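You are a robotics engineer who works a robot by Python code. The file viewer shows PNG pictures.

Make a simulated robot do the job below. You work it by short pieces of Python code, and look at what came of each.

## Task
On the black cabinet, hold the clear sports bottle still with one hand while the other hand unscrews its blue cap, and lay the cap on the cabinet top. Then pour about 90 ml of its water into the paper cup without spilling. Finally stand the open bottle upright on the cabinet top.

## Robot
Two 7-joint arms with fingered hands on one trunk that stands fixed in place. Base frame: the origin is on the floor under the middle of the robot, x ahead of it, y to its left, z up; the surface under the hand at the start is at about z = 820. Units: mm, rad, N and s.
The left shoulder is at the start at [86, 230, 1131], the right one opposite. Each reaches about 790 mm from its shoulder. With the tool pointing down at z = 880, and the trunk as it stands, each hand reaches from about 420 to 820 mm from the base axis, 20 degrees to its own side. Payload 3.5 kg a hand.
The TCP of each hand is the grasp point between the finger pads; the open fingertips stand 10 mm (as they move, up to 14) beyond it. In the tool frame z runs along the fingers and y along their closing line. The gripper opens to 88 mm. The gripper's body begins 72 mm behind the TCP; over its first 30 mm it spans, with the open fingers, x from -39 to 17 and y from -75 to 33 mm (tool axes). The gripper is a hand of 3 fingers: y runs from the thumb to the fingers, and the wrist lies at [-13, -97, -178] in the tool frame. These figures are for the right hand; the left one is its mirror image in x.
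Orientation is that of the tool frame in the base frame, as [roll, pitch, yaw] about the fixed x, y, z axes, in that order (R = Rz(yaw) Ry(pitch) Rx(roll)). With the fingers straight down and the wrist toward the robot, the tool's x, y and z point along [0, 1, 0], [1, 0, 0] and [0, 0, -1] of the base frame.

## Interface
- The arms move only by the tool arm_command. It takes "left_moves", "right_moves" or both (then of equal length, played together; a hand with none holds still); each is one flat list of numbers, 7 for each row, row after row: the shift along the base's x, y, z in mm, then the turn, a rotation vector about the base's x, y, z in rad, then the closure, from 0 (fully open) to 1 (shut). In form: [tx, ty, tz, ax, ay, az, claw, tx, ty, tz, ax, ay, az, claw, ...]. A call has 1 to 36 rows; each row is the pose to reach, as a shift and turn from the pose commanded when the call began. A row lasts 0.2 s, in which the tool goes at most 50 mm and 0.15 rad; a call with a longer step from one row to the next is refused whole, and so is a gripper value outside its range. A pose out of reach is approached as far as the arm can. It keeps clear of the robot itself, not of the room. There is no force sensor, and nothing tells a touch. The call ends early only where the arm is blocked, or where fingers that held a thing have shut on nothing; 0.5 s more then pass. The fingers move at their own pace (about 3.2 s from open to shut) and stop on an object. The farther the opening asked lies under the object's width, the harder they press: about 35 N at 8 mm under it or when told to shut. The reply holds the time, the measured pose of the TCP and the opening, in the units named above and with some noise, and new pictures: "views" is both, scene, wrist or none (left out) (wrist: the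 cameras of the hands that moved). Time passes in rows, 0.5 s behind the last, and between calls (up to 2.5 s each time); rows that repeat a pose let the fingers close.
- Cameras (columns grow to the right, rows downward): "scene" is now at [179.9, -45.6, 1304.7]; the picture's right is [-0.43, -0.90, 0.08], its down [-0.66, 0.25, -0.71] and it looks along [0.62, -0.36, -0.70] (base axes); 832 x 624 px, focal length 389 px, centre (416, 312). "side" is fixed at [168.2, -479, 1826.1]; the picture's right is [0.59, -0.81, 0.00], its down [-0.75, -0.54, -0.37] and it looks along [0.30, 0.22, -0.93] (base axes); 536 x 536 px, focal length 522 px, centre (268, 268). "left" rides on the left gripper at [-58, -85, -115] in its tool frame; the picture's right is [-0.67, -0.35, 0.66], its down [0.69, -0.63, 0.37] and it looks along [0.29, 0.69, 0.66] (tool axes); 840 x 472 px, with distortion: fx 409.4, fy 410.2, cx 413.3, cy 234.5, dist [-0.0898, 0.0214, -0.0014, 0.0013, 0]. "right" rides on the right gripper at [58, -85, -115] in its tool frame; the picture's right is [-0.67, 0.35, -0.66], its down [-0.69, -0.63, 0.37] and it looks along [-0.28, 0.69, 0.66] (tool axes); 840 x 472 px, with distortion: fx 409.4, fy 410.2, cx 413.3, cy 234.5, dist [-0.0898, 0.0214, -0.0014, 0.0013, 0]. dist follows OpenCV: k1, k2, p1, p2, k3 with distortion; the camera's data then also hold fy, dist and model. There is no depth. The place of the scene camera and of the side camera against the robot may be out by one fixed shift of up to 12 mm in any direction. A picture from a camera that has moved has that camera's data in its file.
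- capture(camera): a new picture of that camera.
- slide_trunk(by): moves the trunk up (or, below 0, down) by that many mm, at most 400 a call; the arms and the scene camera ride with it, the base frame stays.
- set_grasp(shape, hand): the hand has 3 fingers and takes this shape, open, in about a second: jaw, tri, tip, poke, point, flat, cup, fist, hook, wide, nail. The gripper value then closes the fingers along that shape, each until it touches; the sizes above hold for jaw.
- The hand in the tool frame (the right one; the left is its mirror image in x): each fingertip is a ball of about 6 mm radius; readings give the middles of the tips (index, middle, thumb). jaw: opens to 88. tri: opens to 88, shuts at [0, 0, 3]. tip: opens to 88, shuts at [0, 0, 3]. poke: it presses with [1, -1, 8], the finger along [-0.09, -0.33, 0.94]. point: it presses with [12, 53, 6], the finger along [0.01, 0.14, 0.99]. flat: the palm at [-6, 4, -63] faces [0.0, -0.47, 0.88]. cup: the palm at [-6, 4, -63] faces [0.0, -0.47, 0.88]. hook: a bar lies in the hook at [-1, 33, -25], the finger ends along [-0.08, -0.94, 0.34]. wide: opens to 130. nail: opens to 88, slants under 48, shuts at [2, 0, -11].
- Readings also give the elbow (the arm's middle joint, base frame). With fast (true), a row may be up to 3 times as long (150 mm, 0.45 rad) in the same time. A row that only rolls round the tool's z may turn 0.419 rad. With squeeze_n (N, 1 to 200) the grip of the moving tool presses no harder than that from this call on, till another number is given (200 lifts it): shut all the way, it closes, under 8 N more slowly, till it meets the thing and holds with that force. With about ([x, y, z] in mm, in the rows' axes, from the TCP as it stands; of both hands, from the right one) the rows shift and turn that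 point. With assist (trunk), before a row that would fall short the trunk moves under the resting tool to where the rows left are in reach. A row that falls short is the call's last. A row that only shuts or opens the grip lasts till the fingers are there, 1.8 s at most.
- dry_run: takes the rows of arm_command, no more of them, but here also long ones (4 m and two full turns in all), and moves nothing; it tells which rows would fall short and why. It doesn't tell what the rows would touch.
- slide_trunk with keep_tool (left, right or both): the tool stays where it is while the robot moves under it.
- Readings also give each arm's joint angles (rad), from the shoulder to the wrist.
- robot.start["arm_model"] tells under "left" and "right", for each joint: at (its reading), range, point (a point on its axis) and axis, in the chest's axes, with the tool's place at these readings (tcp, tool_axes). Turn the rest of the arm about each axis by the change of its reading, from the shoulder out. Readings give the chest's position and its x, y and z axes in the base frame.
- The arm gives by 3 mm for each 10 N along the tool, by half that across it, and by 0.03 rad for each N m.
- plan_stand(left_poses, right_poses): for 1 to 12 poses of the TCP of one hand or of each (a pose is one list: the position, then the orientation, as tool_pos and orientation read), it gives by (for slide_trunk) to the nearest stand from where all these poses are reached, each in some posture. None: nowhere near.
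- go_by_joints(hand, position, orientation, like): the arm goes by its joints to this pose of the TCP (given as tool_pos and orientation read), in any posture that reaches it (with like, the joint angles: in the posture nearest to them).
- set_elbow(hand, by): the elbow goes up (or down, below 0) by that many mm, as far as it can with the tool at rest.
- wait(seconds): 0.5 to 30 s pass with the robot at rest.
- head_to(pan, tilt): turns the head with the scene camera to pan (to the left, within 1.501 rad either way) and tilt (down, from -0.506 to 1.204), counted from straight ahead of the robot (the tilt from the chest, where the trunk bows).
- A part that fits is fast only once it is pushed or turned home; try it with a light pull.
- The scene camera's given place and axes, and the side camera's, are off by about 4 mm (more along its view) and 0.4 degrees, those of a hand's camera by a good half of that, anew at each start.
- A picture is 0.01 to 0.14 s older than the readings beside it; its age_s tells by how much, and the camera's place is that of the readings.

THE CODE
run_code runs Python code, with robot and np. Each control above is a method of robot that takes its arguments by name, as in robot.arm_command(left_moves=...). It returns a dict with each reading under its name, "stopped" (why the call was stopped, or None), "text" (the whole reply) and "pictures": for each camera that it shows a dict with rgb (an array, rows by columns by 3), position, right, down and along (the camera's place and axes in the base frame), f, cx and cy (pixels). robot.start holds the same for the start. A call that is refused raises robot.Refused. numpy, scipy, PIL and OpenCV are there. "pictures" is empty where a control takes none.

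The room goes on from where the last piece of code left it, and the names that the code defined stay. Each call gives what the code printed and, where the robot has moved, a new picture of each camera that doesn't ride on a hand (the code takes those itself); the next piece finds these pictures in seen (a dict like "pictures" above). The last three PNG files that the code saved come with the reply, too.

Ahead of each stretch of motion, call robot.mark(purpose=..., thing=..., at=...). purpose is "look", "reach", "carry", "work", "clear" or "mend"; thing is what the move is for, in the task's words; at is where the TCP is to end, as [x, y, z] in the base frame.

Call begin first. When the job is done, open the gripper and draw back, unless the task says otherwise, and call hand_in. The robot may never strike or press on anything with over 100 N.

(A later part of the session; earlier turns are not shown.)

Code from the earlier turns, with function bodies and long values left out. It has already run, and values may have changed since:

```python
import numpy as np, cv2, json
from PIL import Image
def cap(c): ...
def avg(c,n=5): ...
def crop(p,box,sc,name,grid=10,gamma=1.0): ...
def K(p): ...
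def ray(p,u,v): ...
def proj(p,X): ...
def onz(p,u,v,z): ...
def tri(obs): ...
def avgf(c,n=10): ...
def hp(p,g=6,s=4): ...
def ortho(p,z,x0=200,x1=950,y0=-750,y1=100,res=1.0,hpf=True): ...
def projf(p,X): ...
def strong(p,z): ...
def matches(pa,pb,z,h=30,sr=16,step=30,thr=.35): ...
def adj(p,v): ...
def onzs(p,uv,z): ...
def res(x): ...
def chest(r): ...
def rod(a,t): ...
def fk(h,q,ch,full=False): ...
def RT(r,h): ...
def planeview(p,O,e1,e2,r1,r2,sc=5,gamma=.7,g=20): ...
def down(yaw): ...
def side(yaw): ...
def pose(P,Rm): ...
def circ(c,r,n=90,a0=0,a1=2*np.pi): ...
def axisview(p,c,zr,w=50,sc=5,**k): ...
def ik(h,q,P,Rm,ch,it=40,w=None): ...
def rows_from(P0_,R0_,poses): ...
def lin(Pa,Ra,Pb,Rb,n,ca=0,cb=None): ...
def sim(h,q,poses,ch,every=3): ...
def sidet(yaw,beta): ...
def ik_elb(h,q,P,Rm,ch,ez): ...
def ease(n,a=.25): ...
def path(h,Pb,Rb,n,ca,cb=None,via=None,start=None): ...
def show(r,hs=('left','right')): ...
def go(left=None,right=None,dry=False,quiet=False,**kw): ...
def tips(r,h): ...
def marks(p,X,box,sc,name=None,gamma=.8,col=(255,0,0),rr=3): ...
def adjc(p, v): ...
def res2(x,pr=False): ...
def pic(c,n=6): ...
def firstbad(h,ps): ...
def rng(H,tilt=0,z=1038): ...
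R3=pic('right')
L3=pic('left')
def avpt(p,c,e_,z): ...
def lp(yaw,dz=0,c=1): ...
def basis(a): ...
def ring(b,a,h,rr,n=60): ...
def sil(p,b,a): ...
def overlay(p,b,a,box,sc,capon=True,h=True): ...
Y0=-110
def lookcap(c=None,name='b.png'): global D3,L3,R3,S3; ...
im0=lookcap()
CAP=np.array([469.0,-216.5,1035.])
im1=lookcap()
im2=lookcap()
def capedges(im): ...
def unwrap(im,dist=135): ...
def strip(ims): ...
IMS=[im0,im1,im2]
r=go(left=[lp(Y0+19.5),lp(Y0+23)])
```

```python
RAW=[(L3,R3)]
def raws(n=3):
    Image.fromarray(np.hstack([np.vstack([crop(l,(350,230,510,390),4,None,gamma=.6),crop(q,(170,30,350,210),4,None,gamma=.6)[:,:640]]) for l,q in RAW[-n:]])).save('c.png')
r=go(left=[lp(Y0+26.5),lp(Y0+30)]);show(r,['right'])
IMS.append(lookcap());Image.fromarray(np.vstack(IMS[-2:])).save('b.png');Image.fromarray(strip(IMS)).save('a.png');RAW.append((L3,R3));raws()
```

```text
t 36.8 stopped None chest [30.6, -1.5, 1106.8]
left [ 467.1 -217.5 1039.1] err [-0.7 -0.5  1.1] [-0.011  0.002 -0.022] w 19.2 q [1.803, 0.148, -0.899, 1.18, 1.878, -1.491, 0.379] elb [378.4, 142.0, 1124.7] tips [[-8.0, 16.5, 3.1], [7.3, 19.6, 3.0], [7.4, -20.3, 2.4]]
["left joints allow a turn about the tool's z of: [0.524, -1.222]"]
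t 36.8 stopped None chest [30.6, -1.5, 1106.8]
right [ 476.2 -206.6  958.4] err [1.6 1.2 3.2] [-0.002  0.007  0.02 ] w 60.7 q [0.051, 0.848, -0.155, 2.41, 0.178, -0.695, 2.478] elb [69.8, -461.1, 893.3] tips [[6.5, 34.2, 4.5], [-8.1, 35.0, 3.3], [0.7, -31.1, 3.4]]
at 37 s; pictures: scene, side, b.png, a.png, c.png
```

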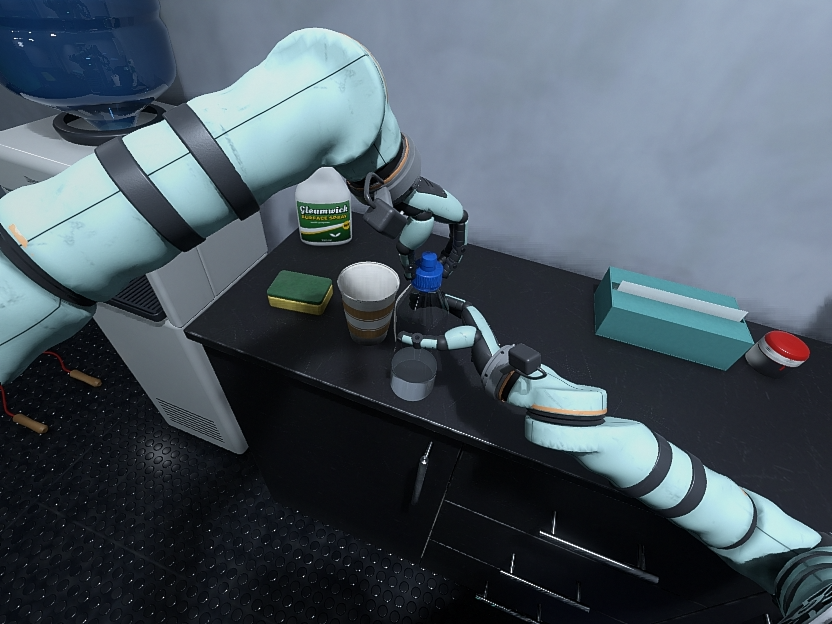

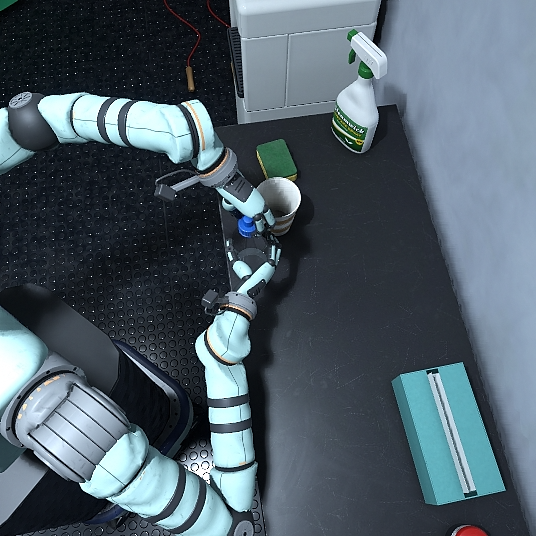

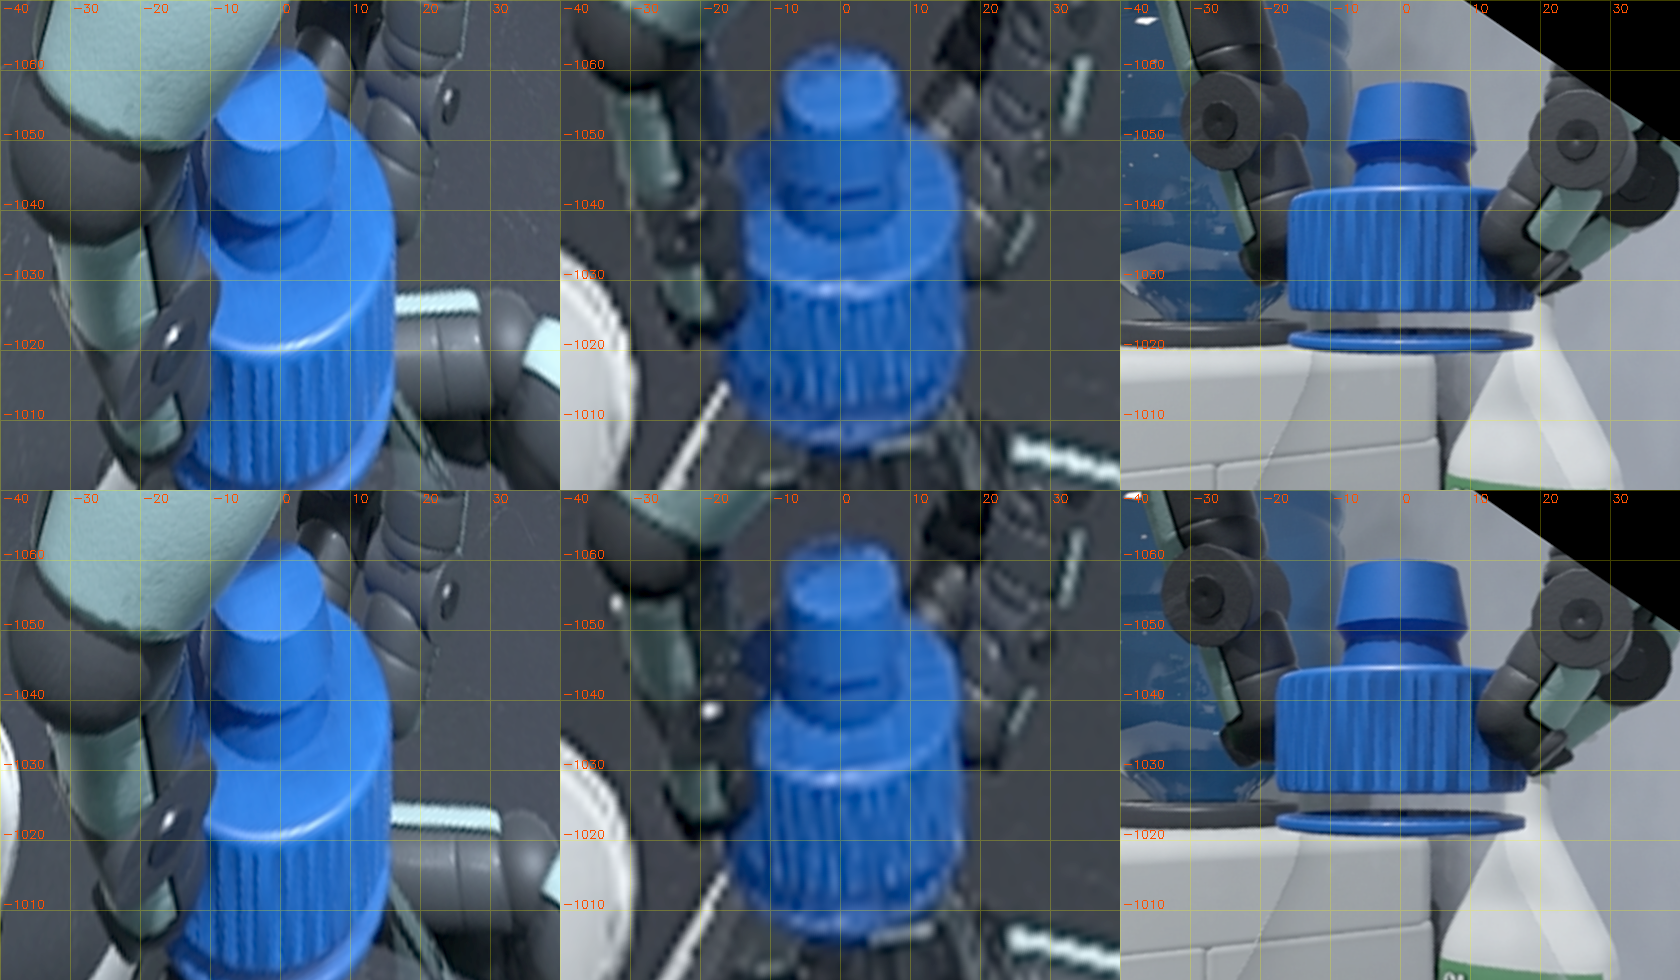

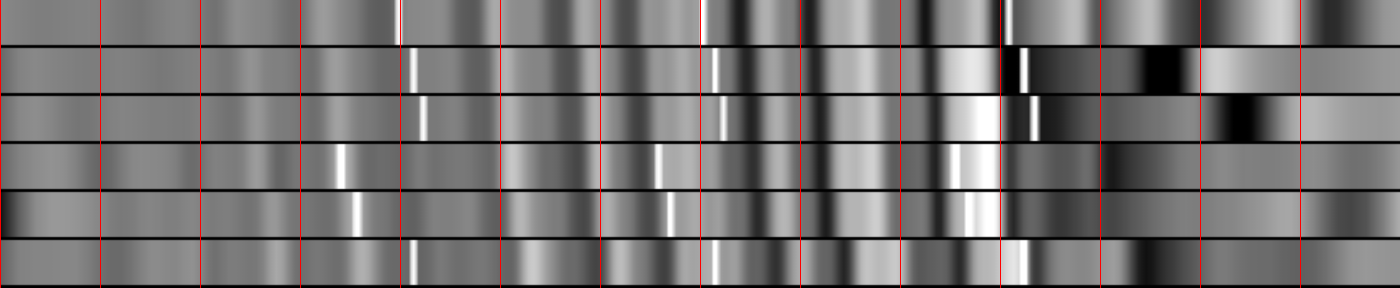

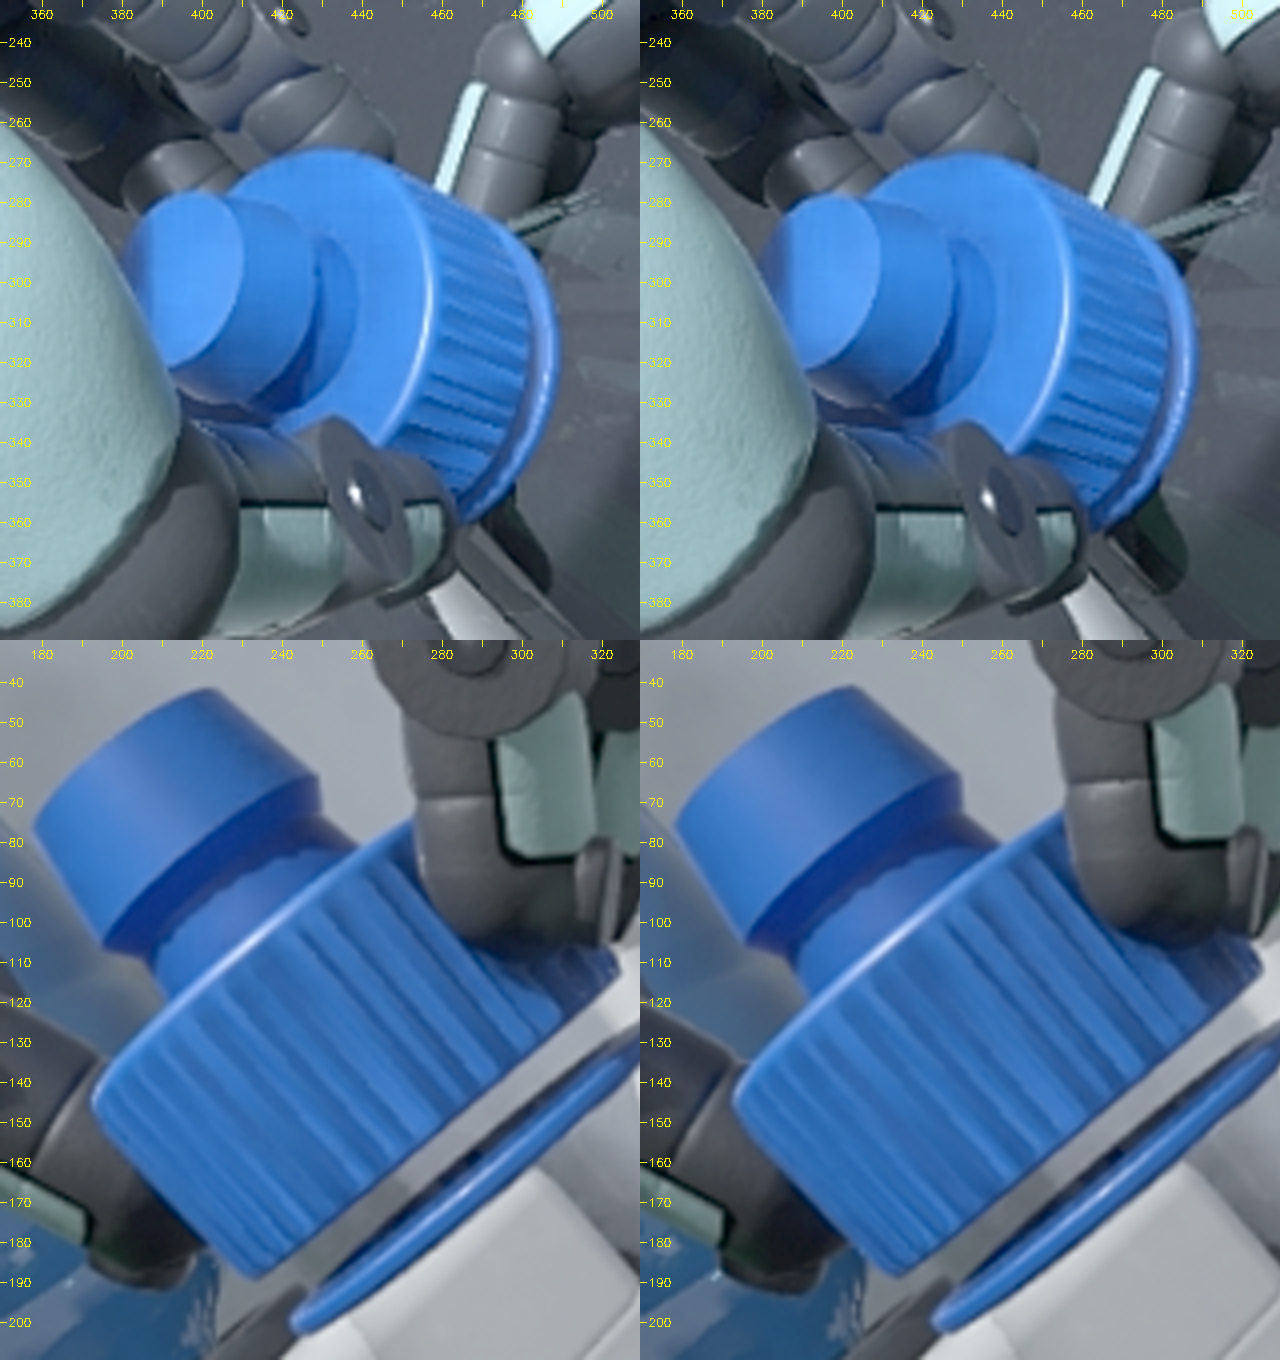

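```python
r=go(left=[lp(Y0+33),lp(Y0+37),lp(Y0+40)]);show(r,['right'])
IMS.append(lookcap());Image.fromarray(np.vstack(IMS[-2:])).save('b.png');Image.fromarray(strip(IMS)).save('a.png');RAW.append((L3,R3));raws()
```

```text
t 37.9 stopped None chest [30.5, -1.6, 1106.8]
left [ 465.7 -217.1 1039. ] err [-2.2  0.1  1. ] [-0.005  0.004 -0.021] w 18.6 q [1.827, 0.176, -0.958, 1.253, 1.787, -1.463, 0.62] elb [377.3, 144.9, 1135.8] tips [[-7.6, 14.1, 3.5], [8.4, 19.6, 2.8], [9.6, -19.6, 0.8]]
["left joints allow a turn about the tool's z of: [0.698, -1.047]"]
t 37.9 stopped None chest [30.5, -1.6, 1106.8]
right [ 474.8 -206.   956.7] err [0.2 1.8 1.5] [-0.005  0.009  0.025] w 60.7 q [0.052, 0.85, -0.157, 2.409, 0.18, -0.691, 2.478] elb [72.5, -461.0, 896.6] tips [[5.9, 35.0, 3.7], [-8.1, 35.0, 3.3], [0.7, -31.1, 3.4]]
at 38 s; pictures: scene, side, b.png, a.png, c.png
```

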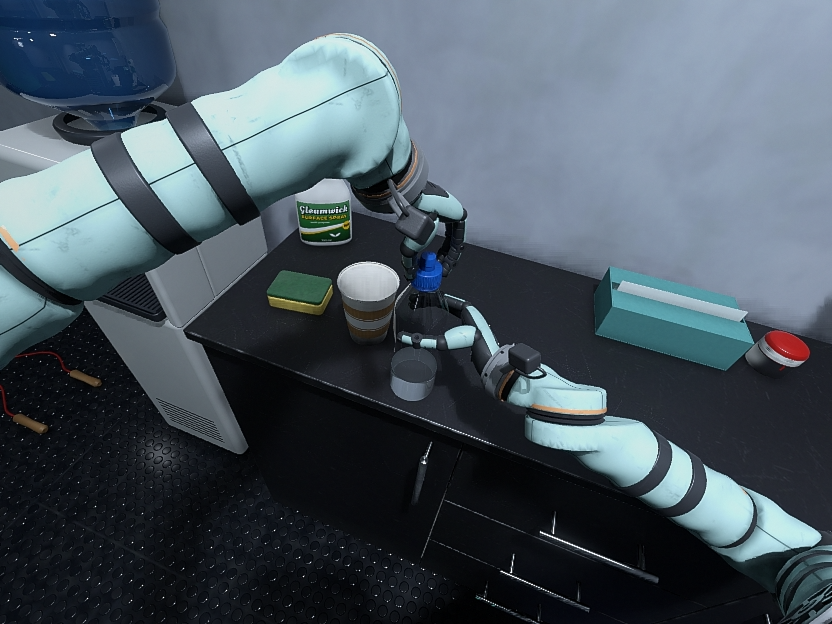

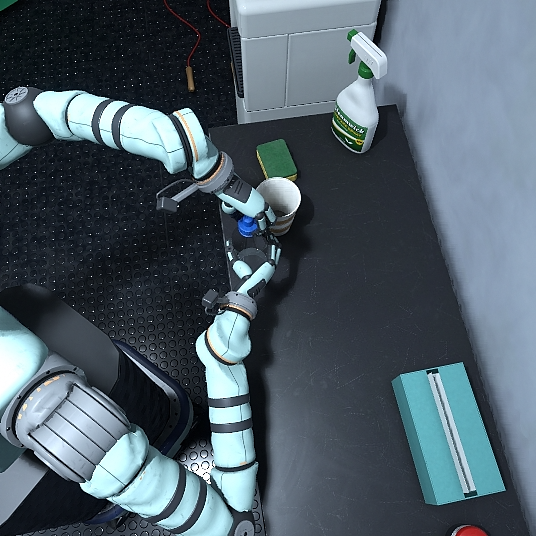

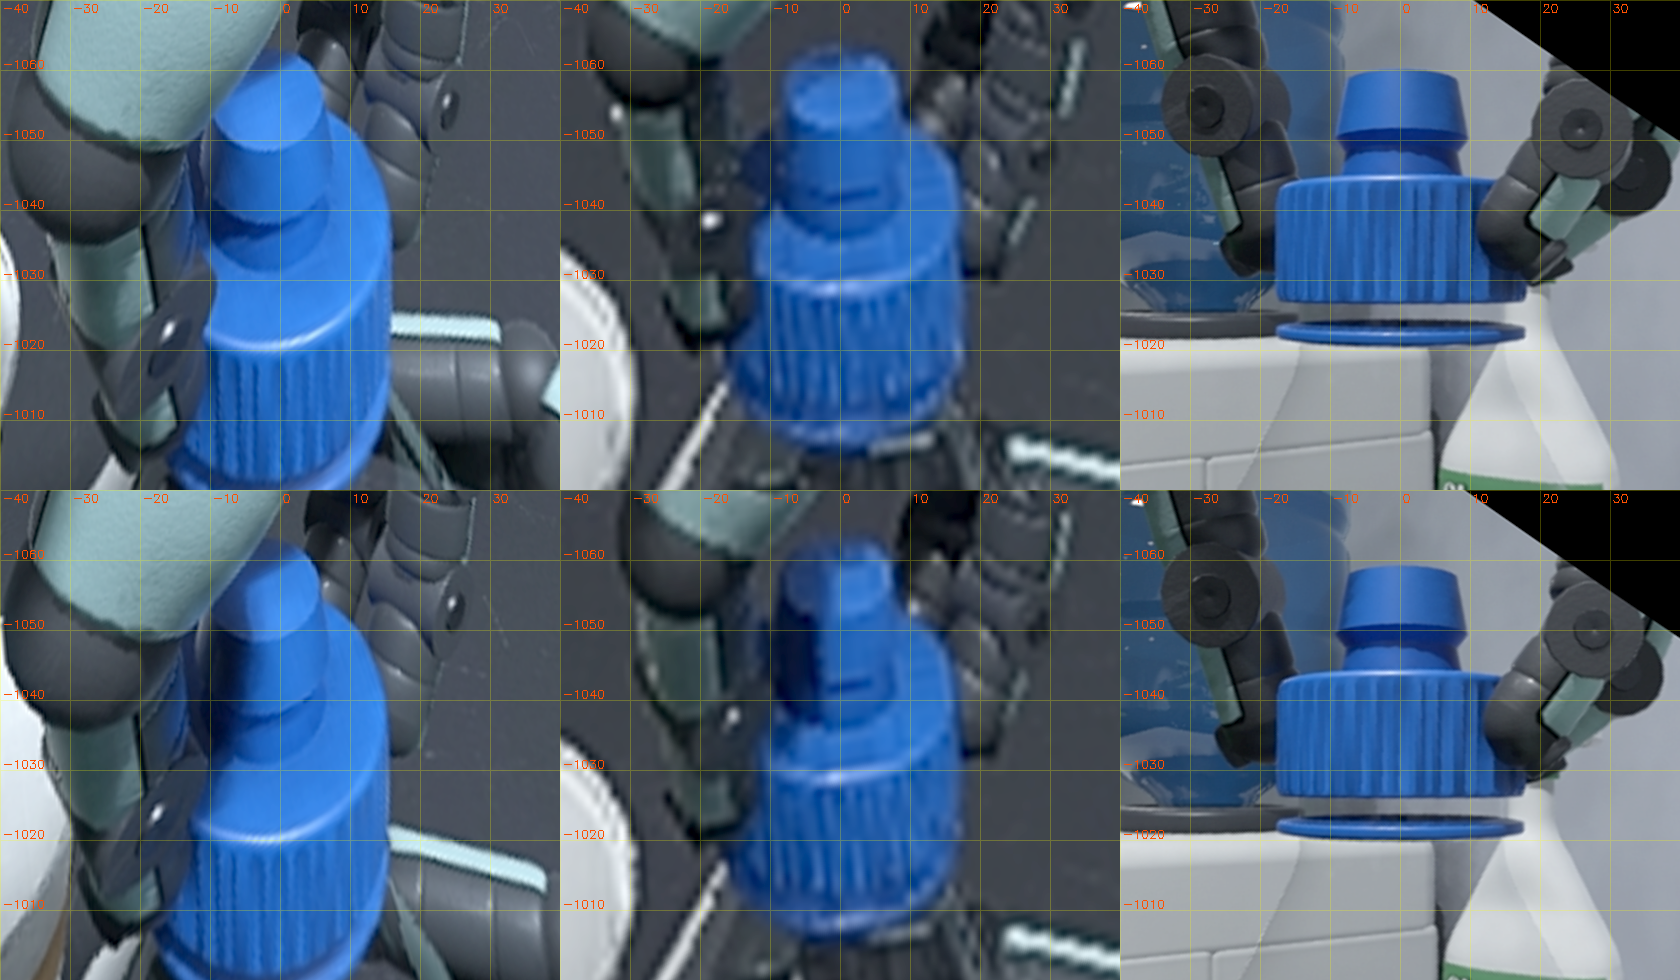

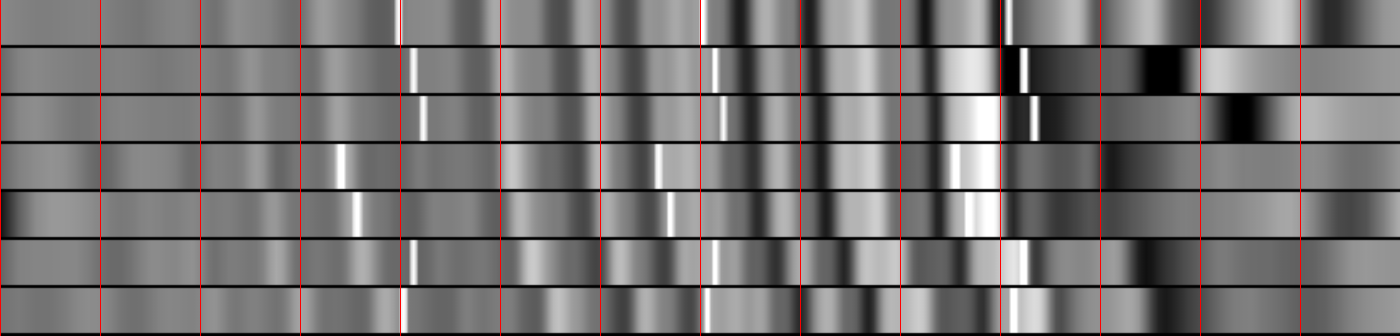

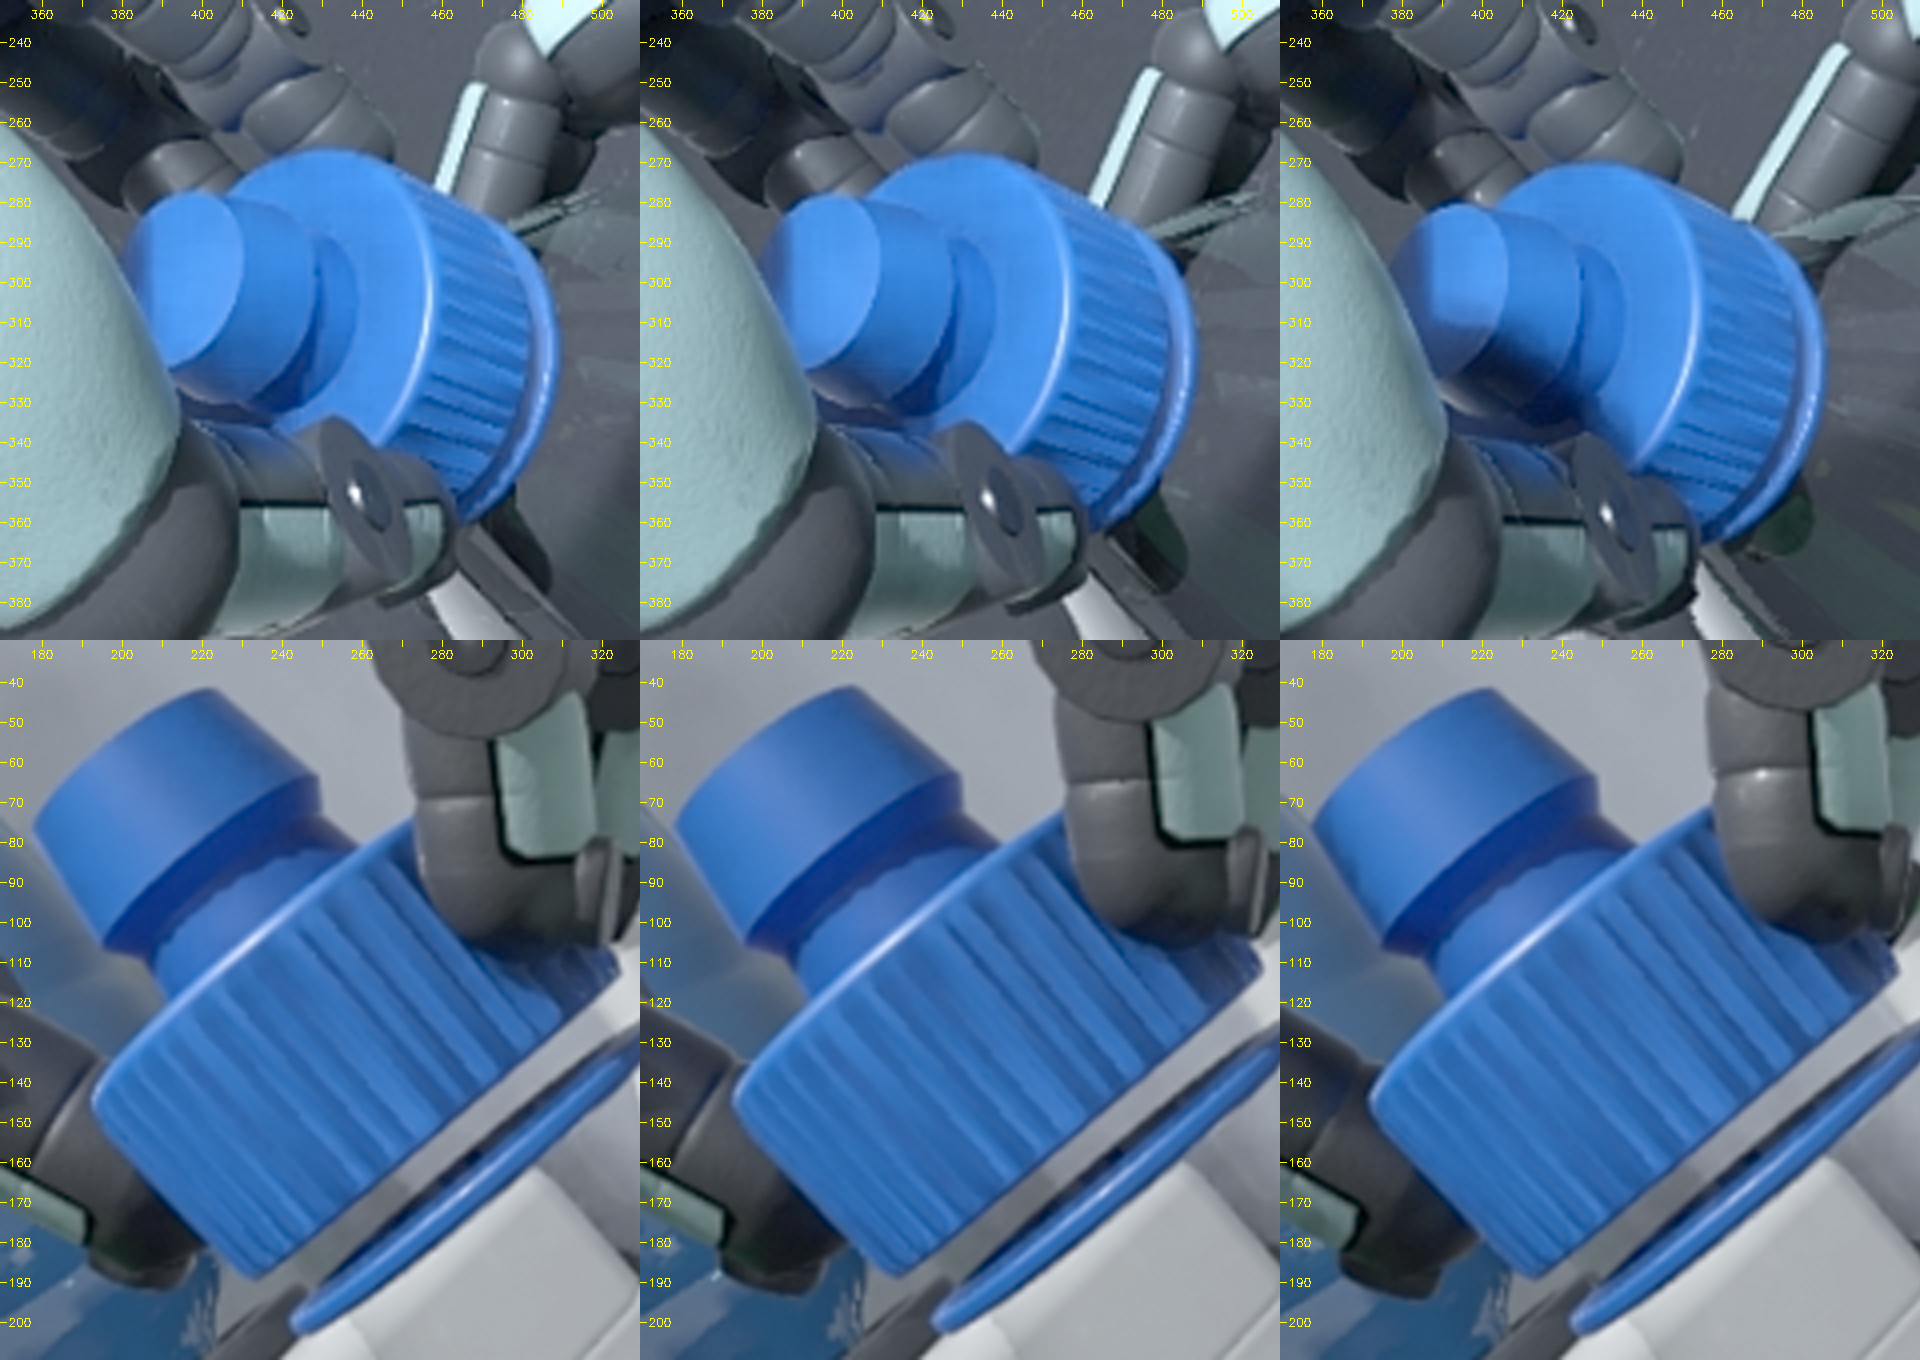

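```python
Image.fromarray(np.hstack([crop(hp(q,8,3),(230,110,450,400),3,None) for l,q in RAW[-3:]])).save('a.png')
Image.fromarray(np.hstack([crop(q,(235,115,345,215),6,None) for l,q in RAW[-3:]])).save('b.png')
def topv(p,z): return planeview(p,[CAP[0],CAP[1],z],[0,-1,0],[-1,0,0],(-50,50),(-50,50),sc=6,gamma=1,g=20)
Image.fromarray(np.hstack([topv(hp(l,8,3),995) for l,q in RAW[-3:]])).save('c.png')
Pl,Rl=RT(r,'left');print(Rl.T@(onz(L3,393,303,1057)-Pl),Rl.T@(onz(L3,396,300,1057)-Pl))
```

```text
[  3.852  -2.644 -18.033] [  2.234  -2.605 -18.023]
at 38 s; pictures: a.png, b.png, c.png
```

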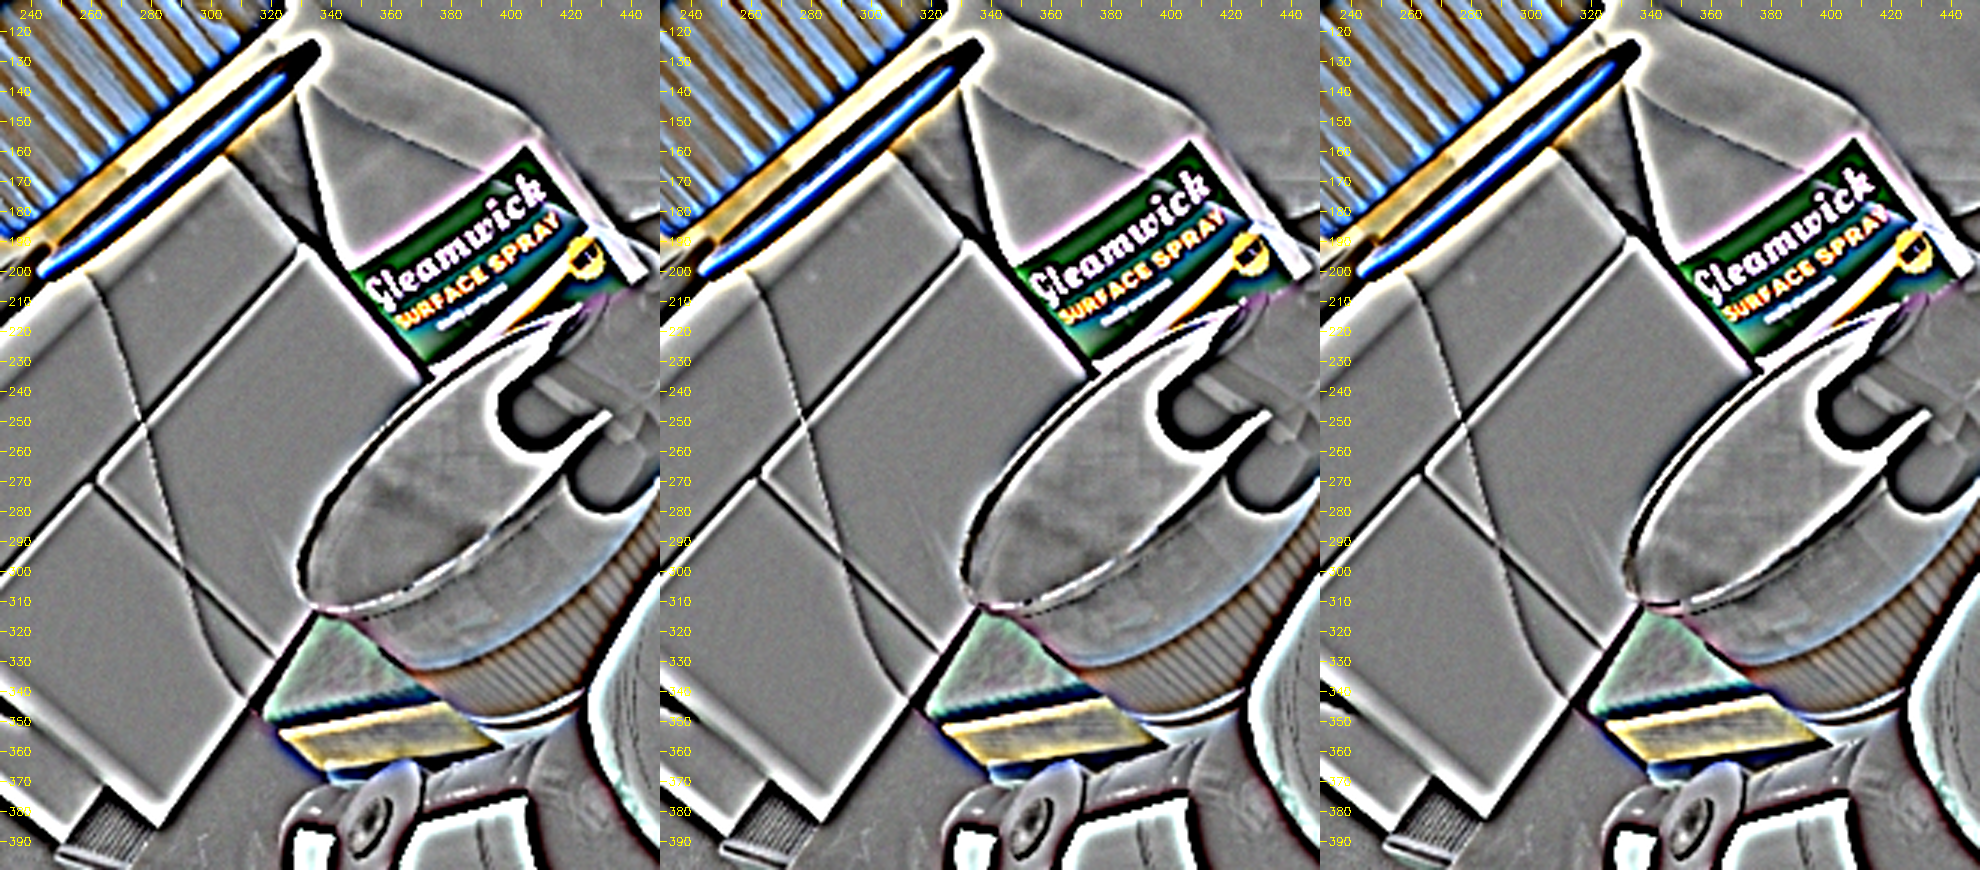

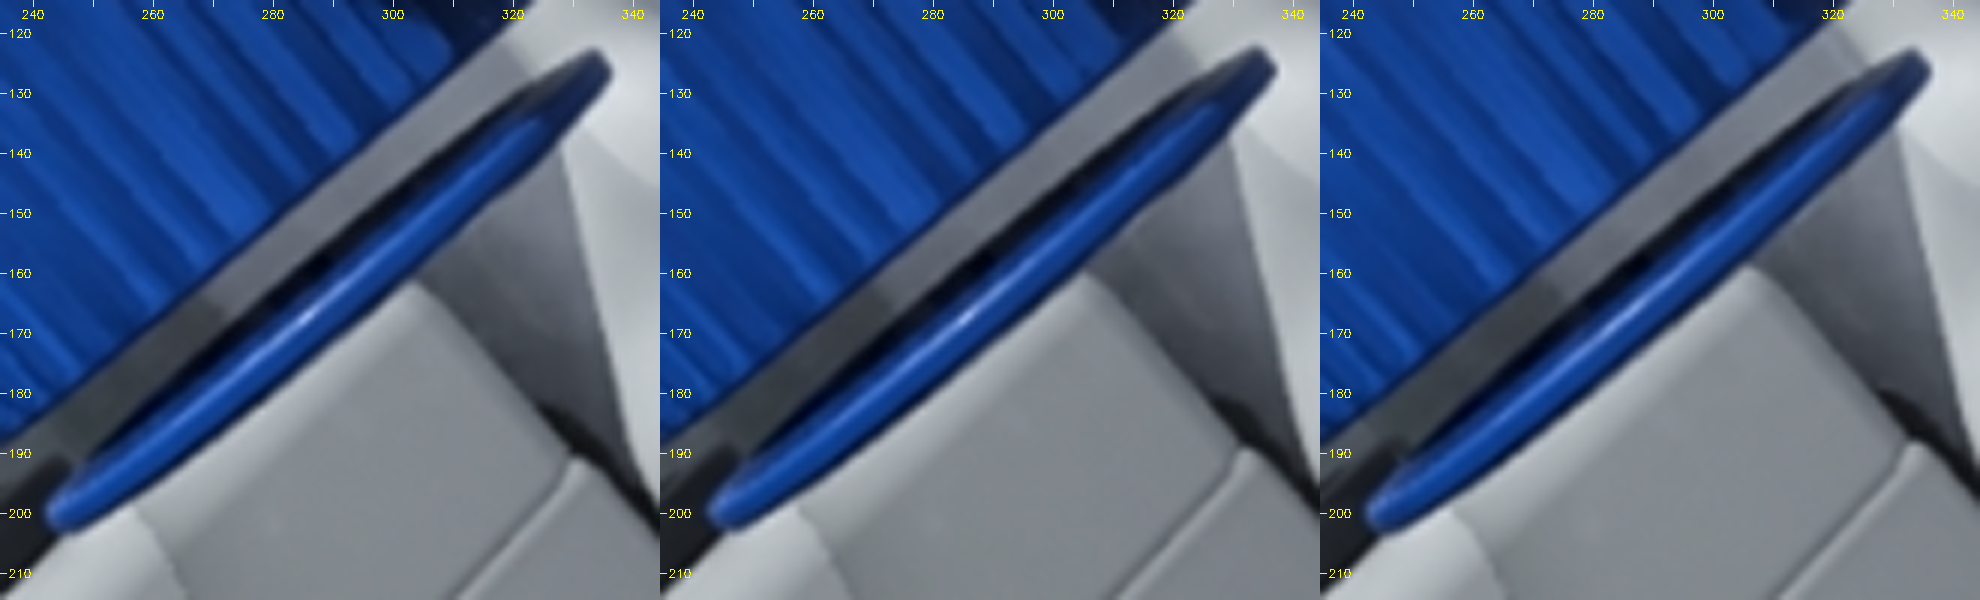

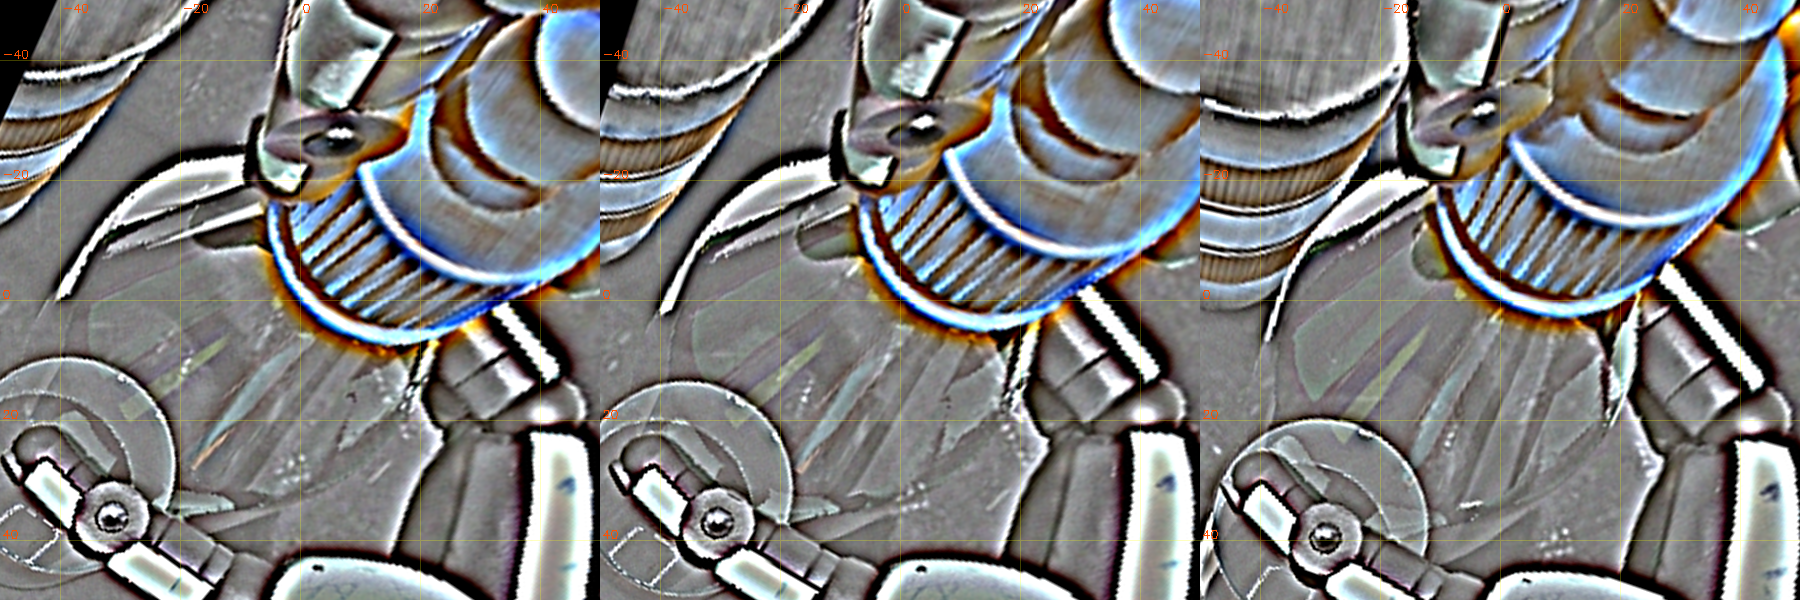

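```python
r=go(left=[lp(Y0+44),lp(Y0+48)]);show(r,['right'])
IMS.append(lookcap());Image.fromarray(np.vstack(IMS[-2:])).save('b.png');Image.fromarray(strip(IMS)).save('a.png');RAW.append((L3,R3));raws(2)
```

```text
t 38.8 stopped None chest [28.9, -1.3, 1106.5]
left [ 470.6 -216.5 1039.1] err [2.6 0.9 1.1] [-0.002 -0.006 -0.002] w 18.9 q [1.866, 0.201, -1.026, 1.293, 1.723, -1.442, 0.826] elb [379.3, 151.0, 1145.9] tips [[-3.3, 19.4, 3.8], [11.2, 13.0, 0.1], [-17.7, -16.5, 1.5]]
["left joints allow a turn about the tool's z of: [0.873, -0.873]"]
t 38.8 stopped None chest [28.9, -1.3, 1106.5]
right [ 473.8 -206.2  958.4] err [-0.8  1.6  3.2] [-0.004  0.003  0.009] w 59.8 q [0.04, 0.833, -0.154, 2.417, 0.162, -0.705, 2.48] elb [66.4, -459.2, 893.1] tips [[5.3, 34.7, 4.2], [-8.1, 35.0, 3.3], [0.9, -31.5, 2.6]]
at 39 s; pictures: scene, side, b.png, a.png, c.png
```

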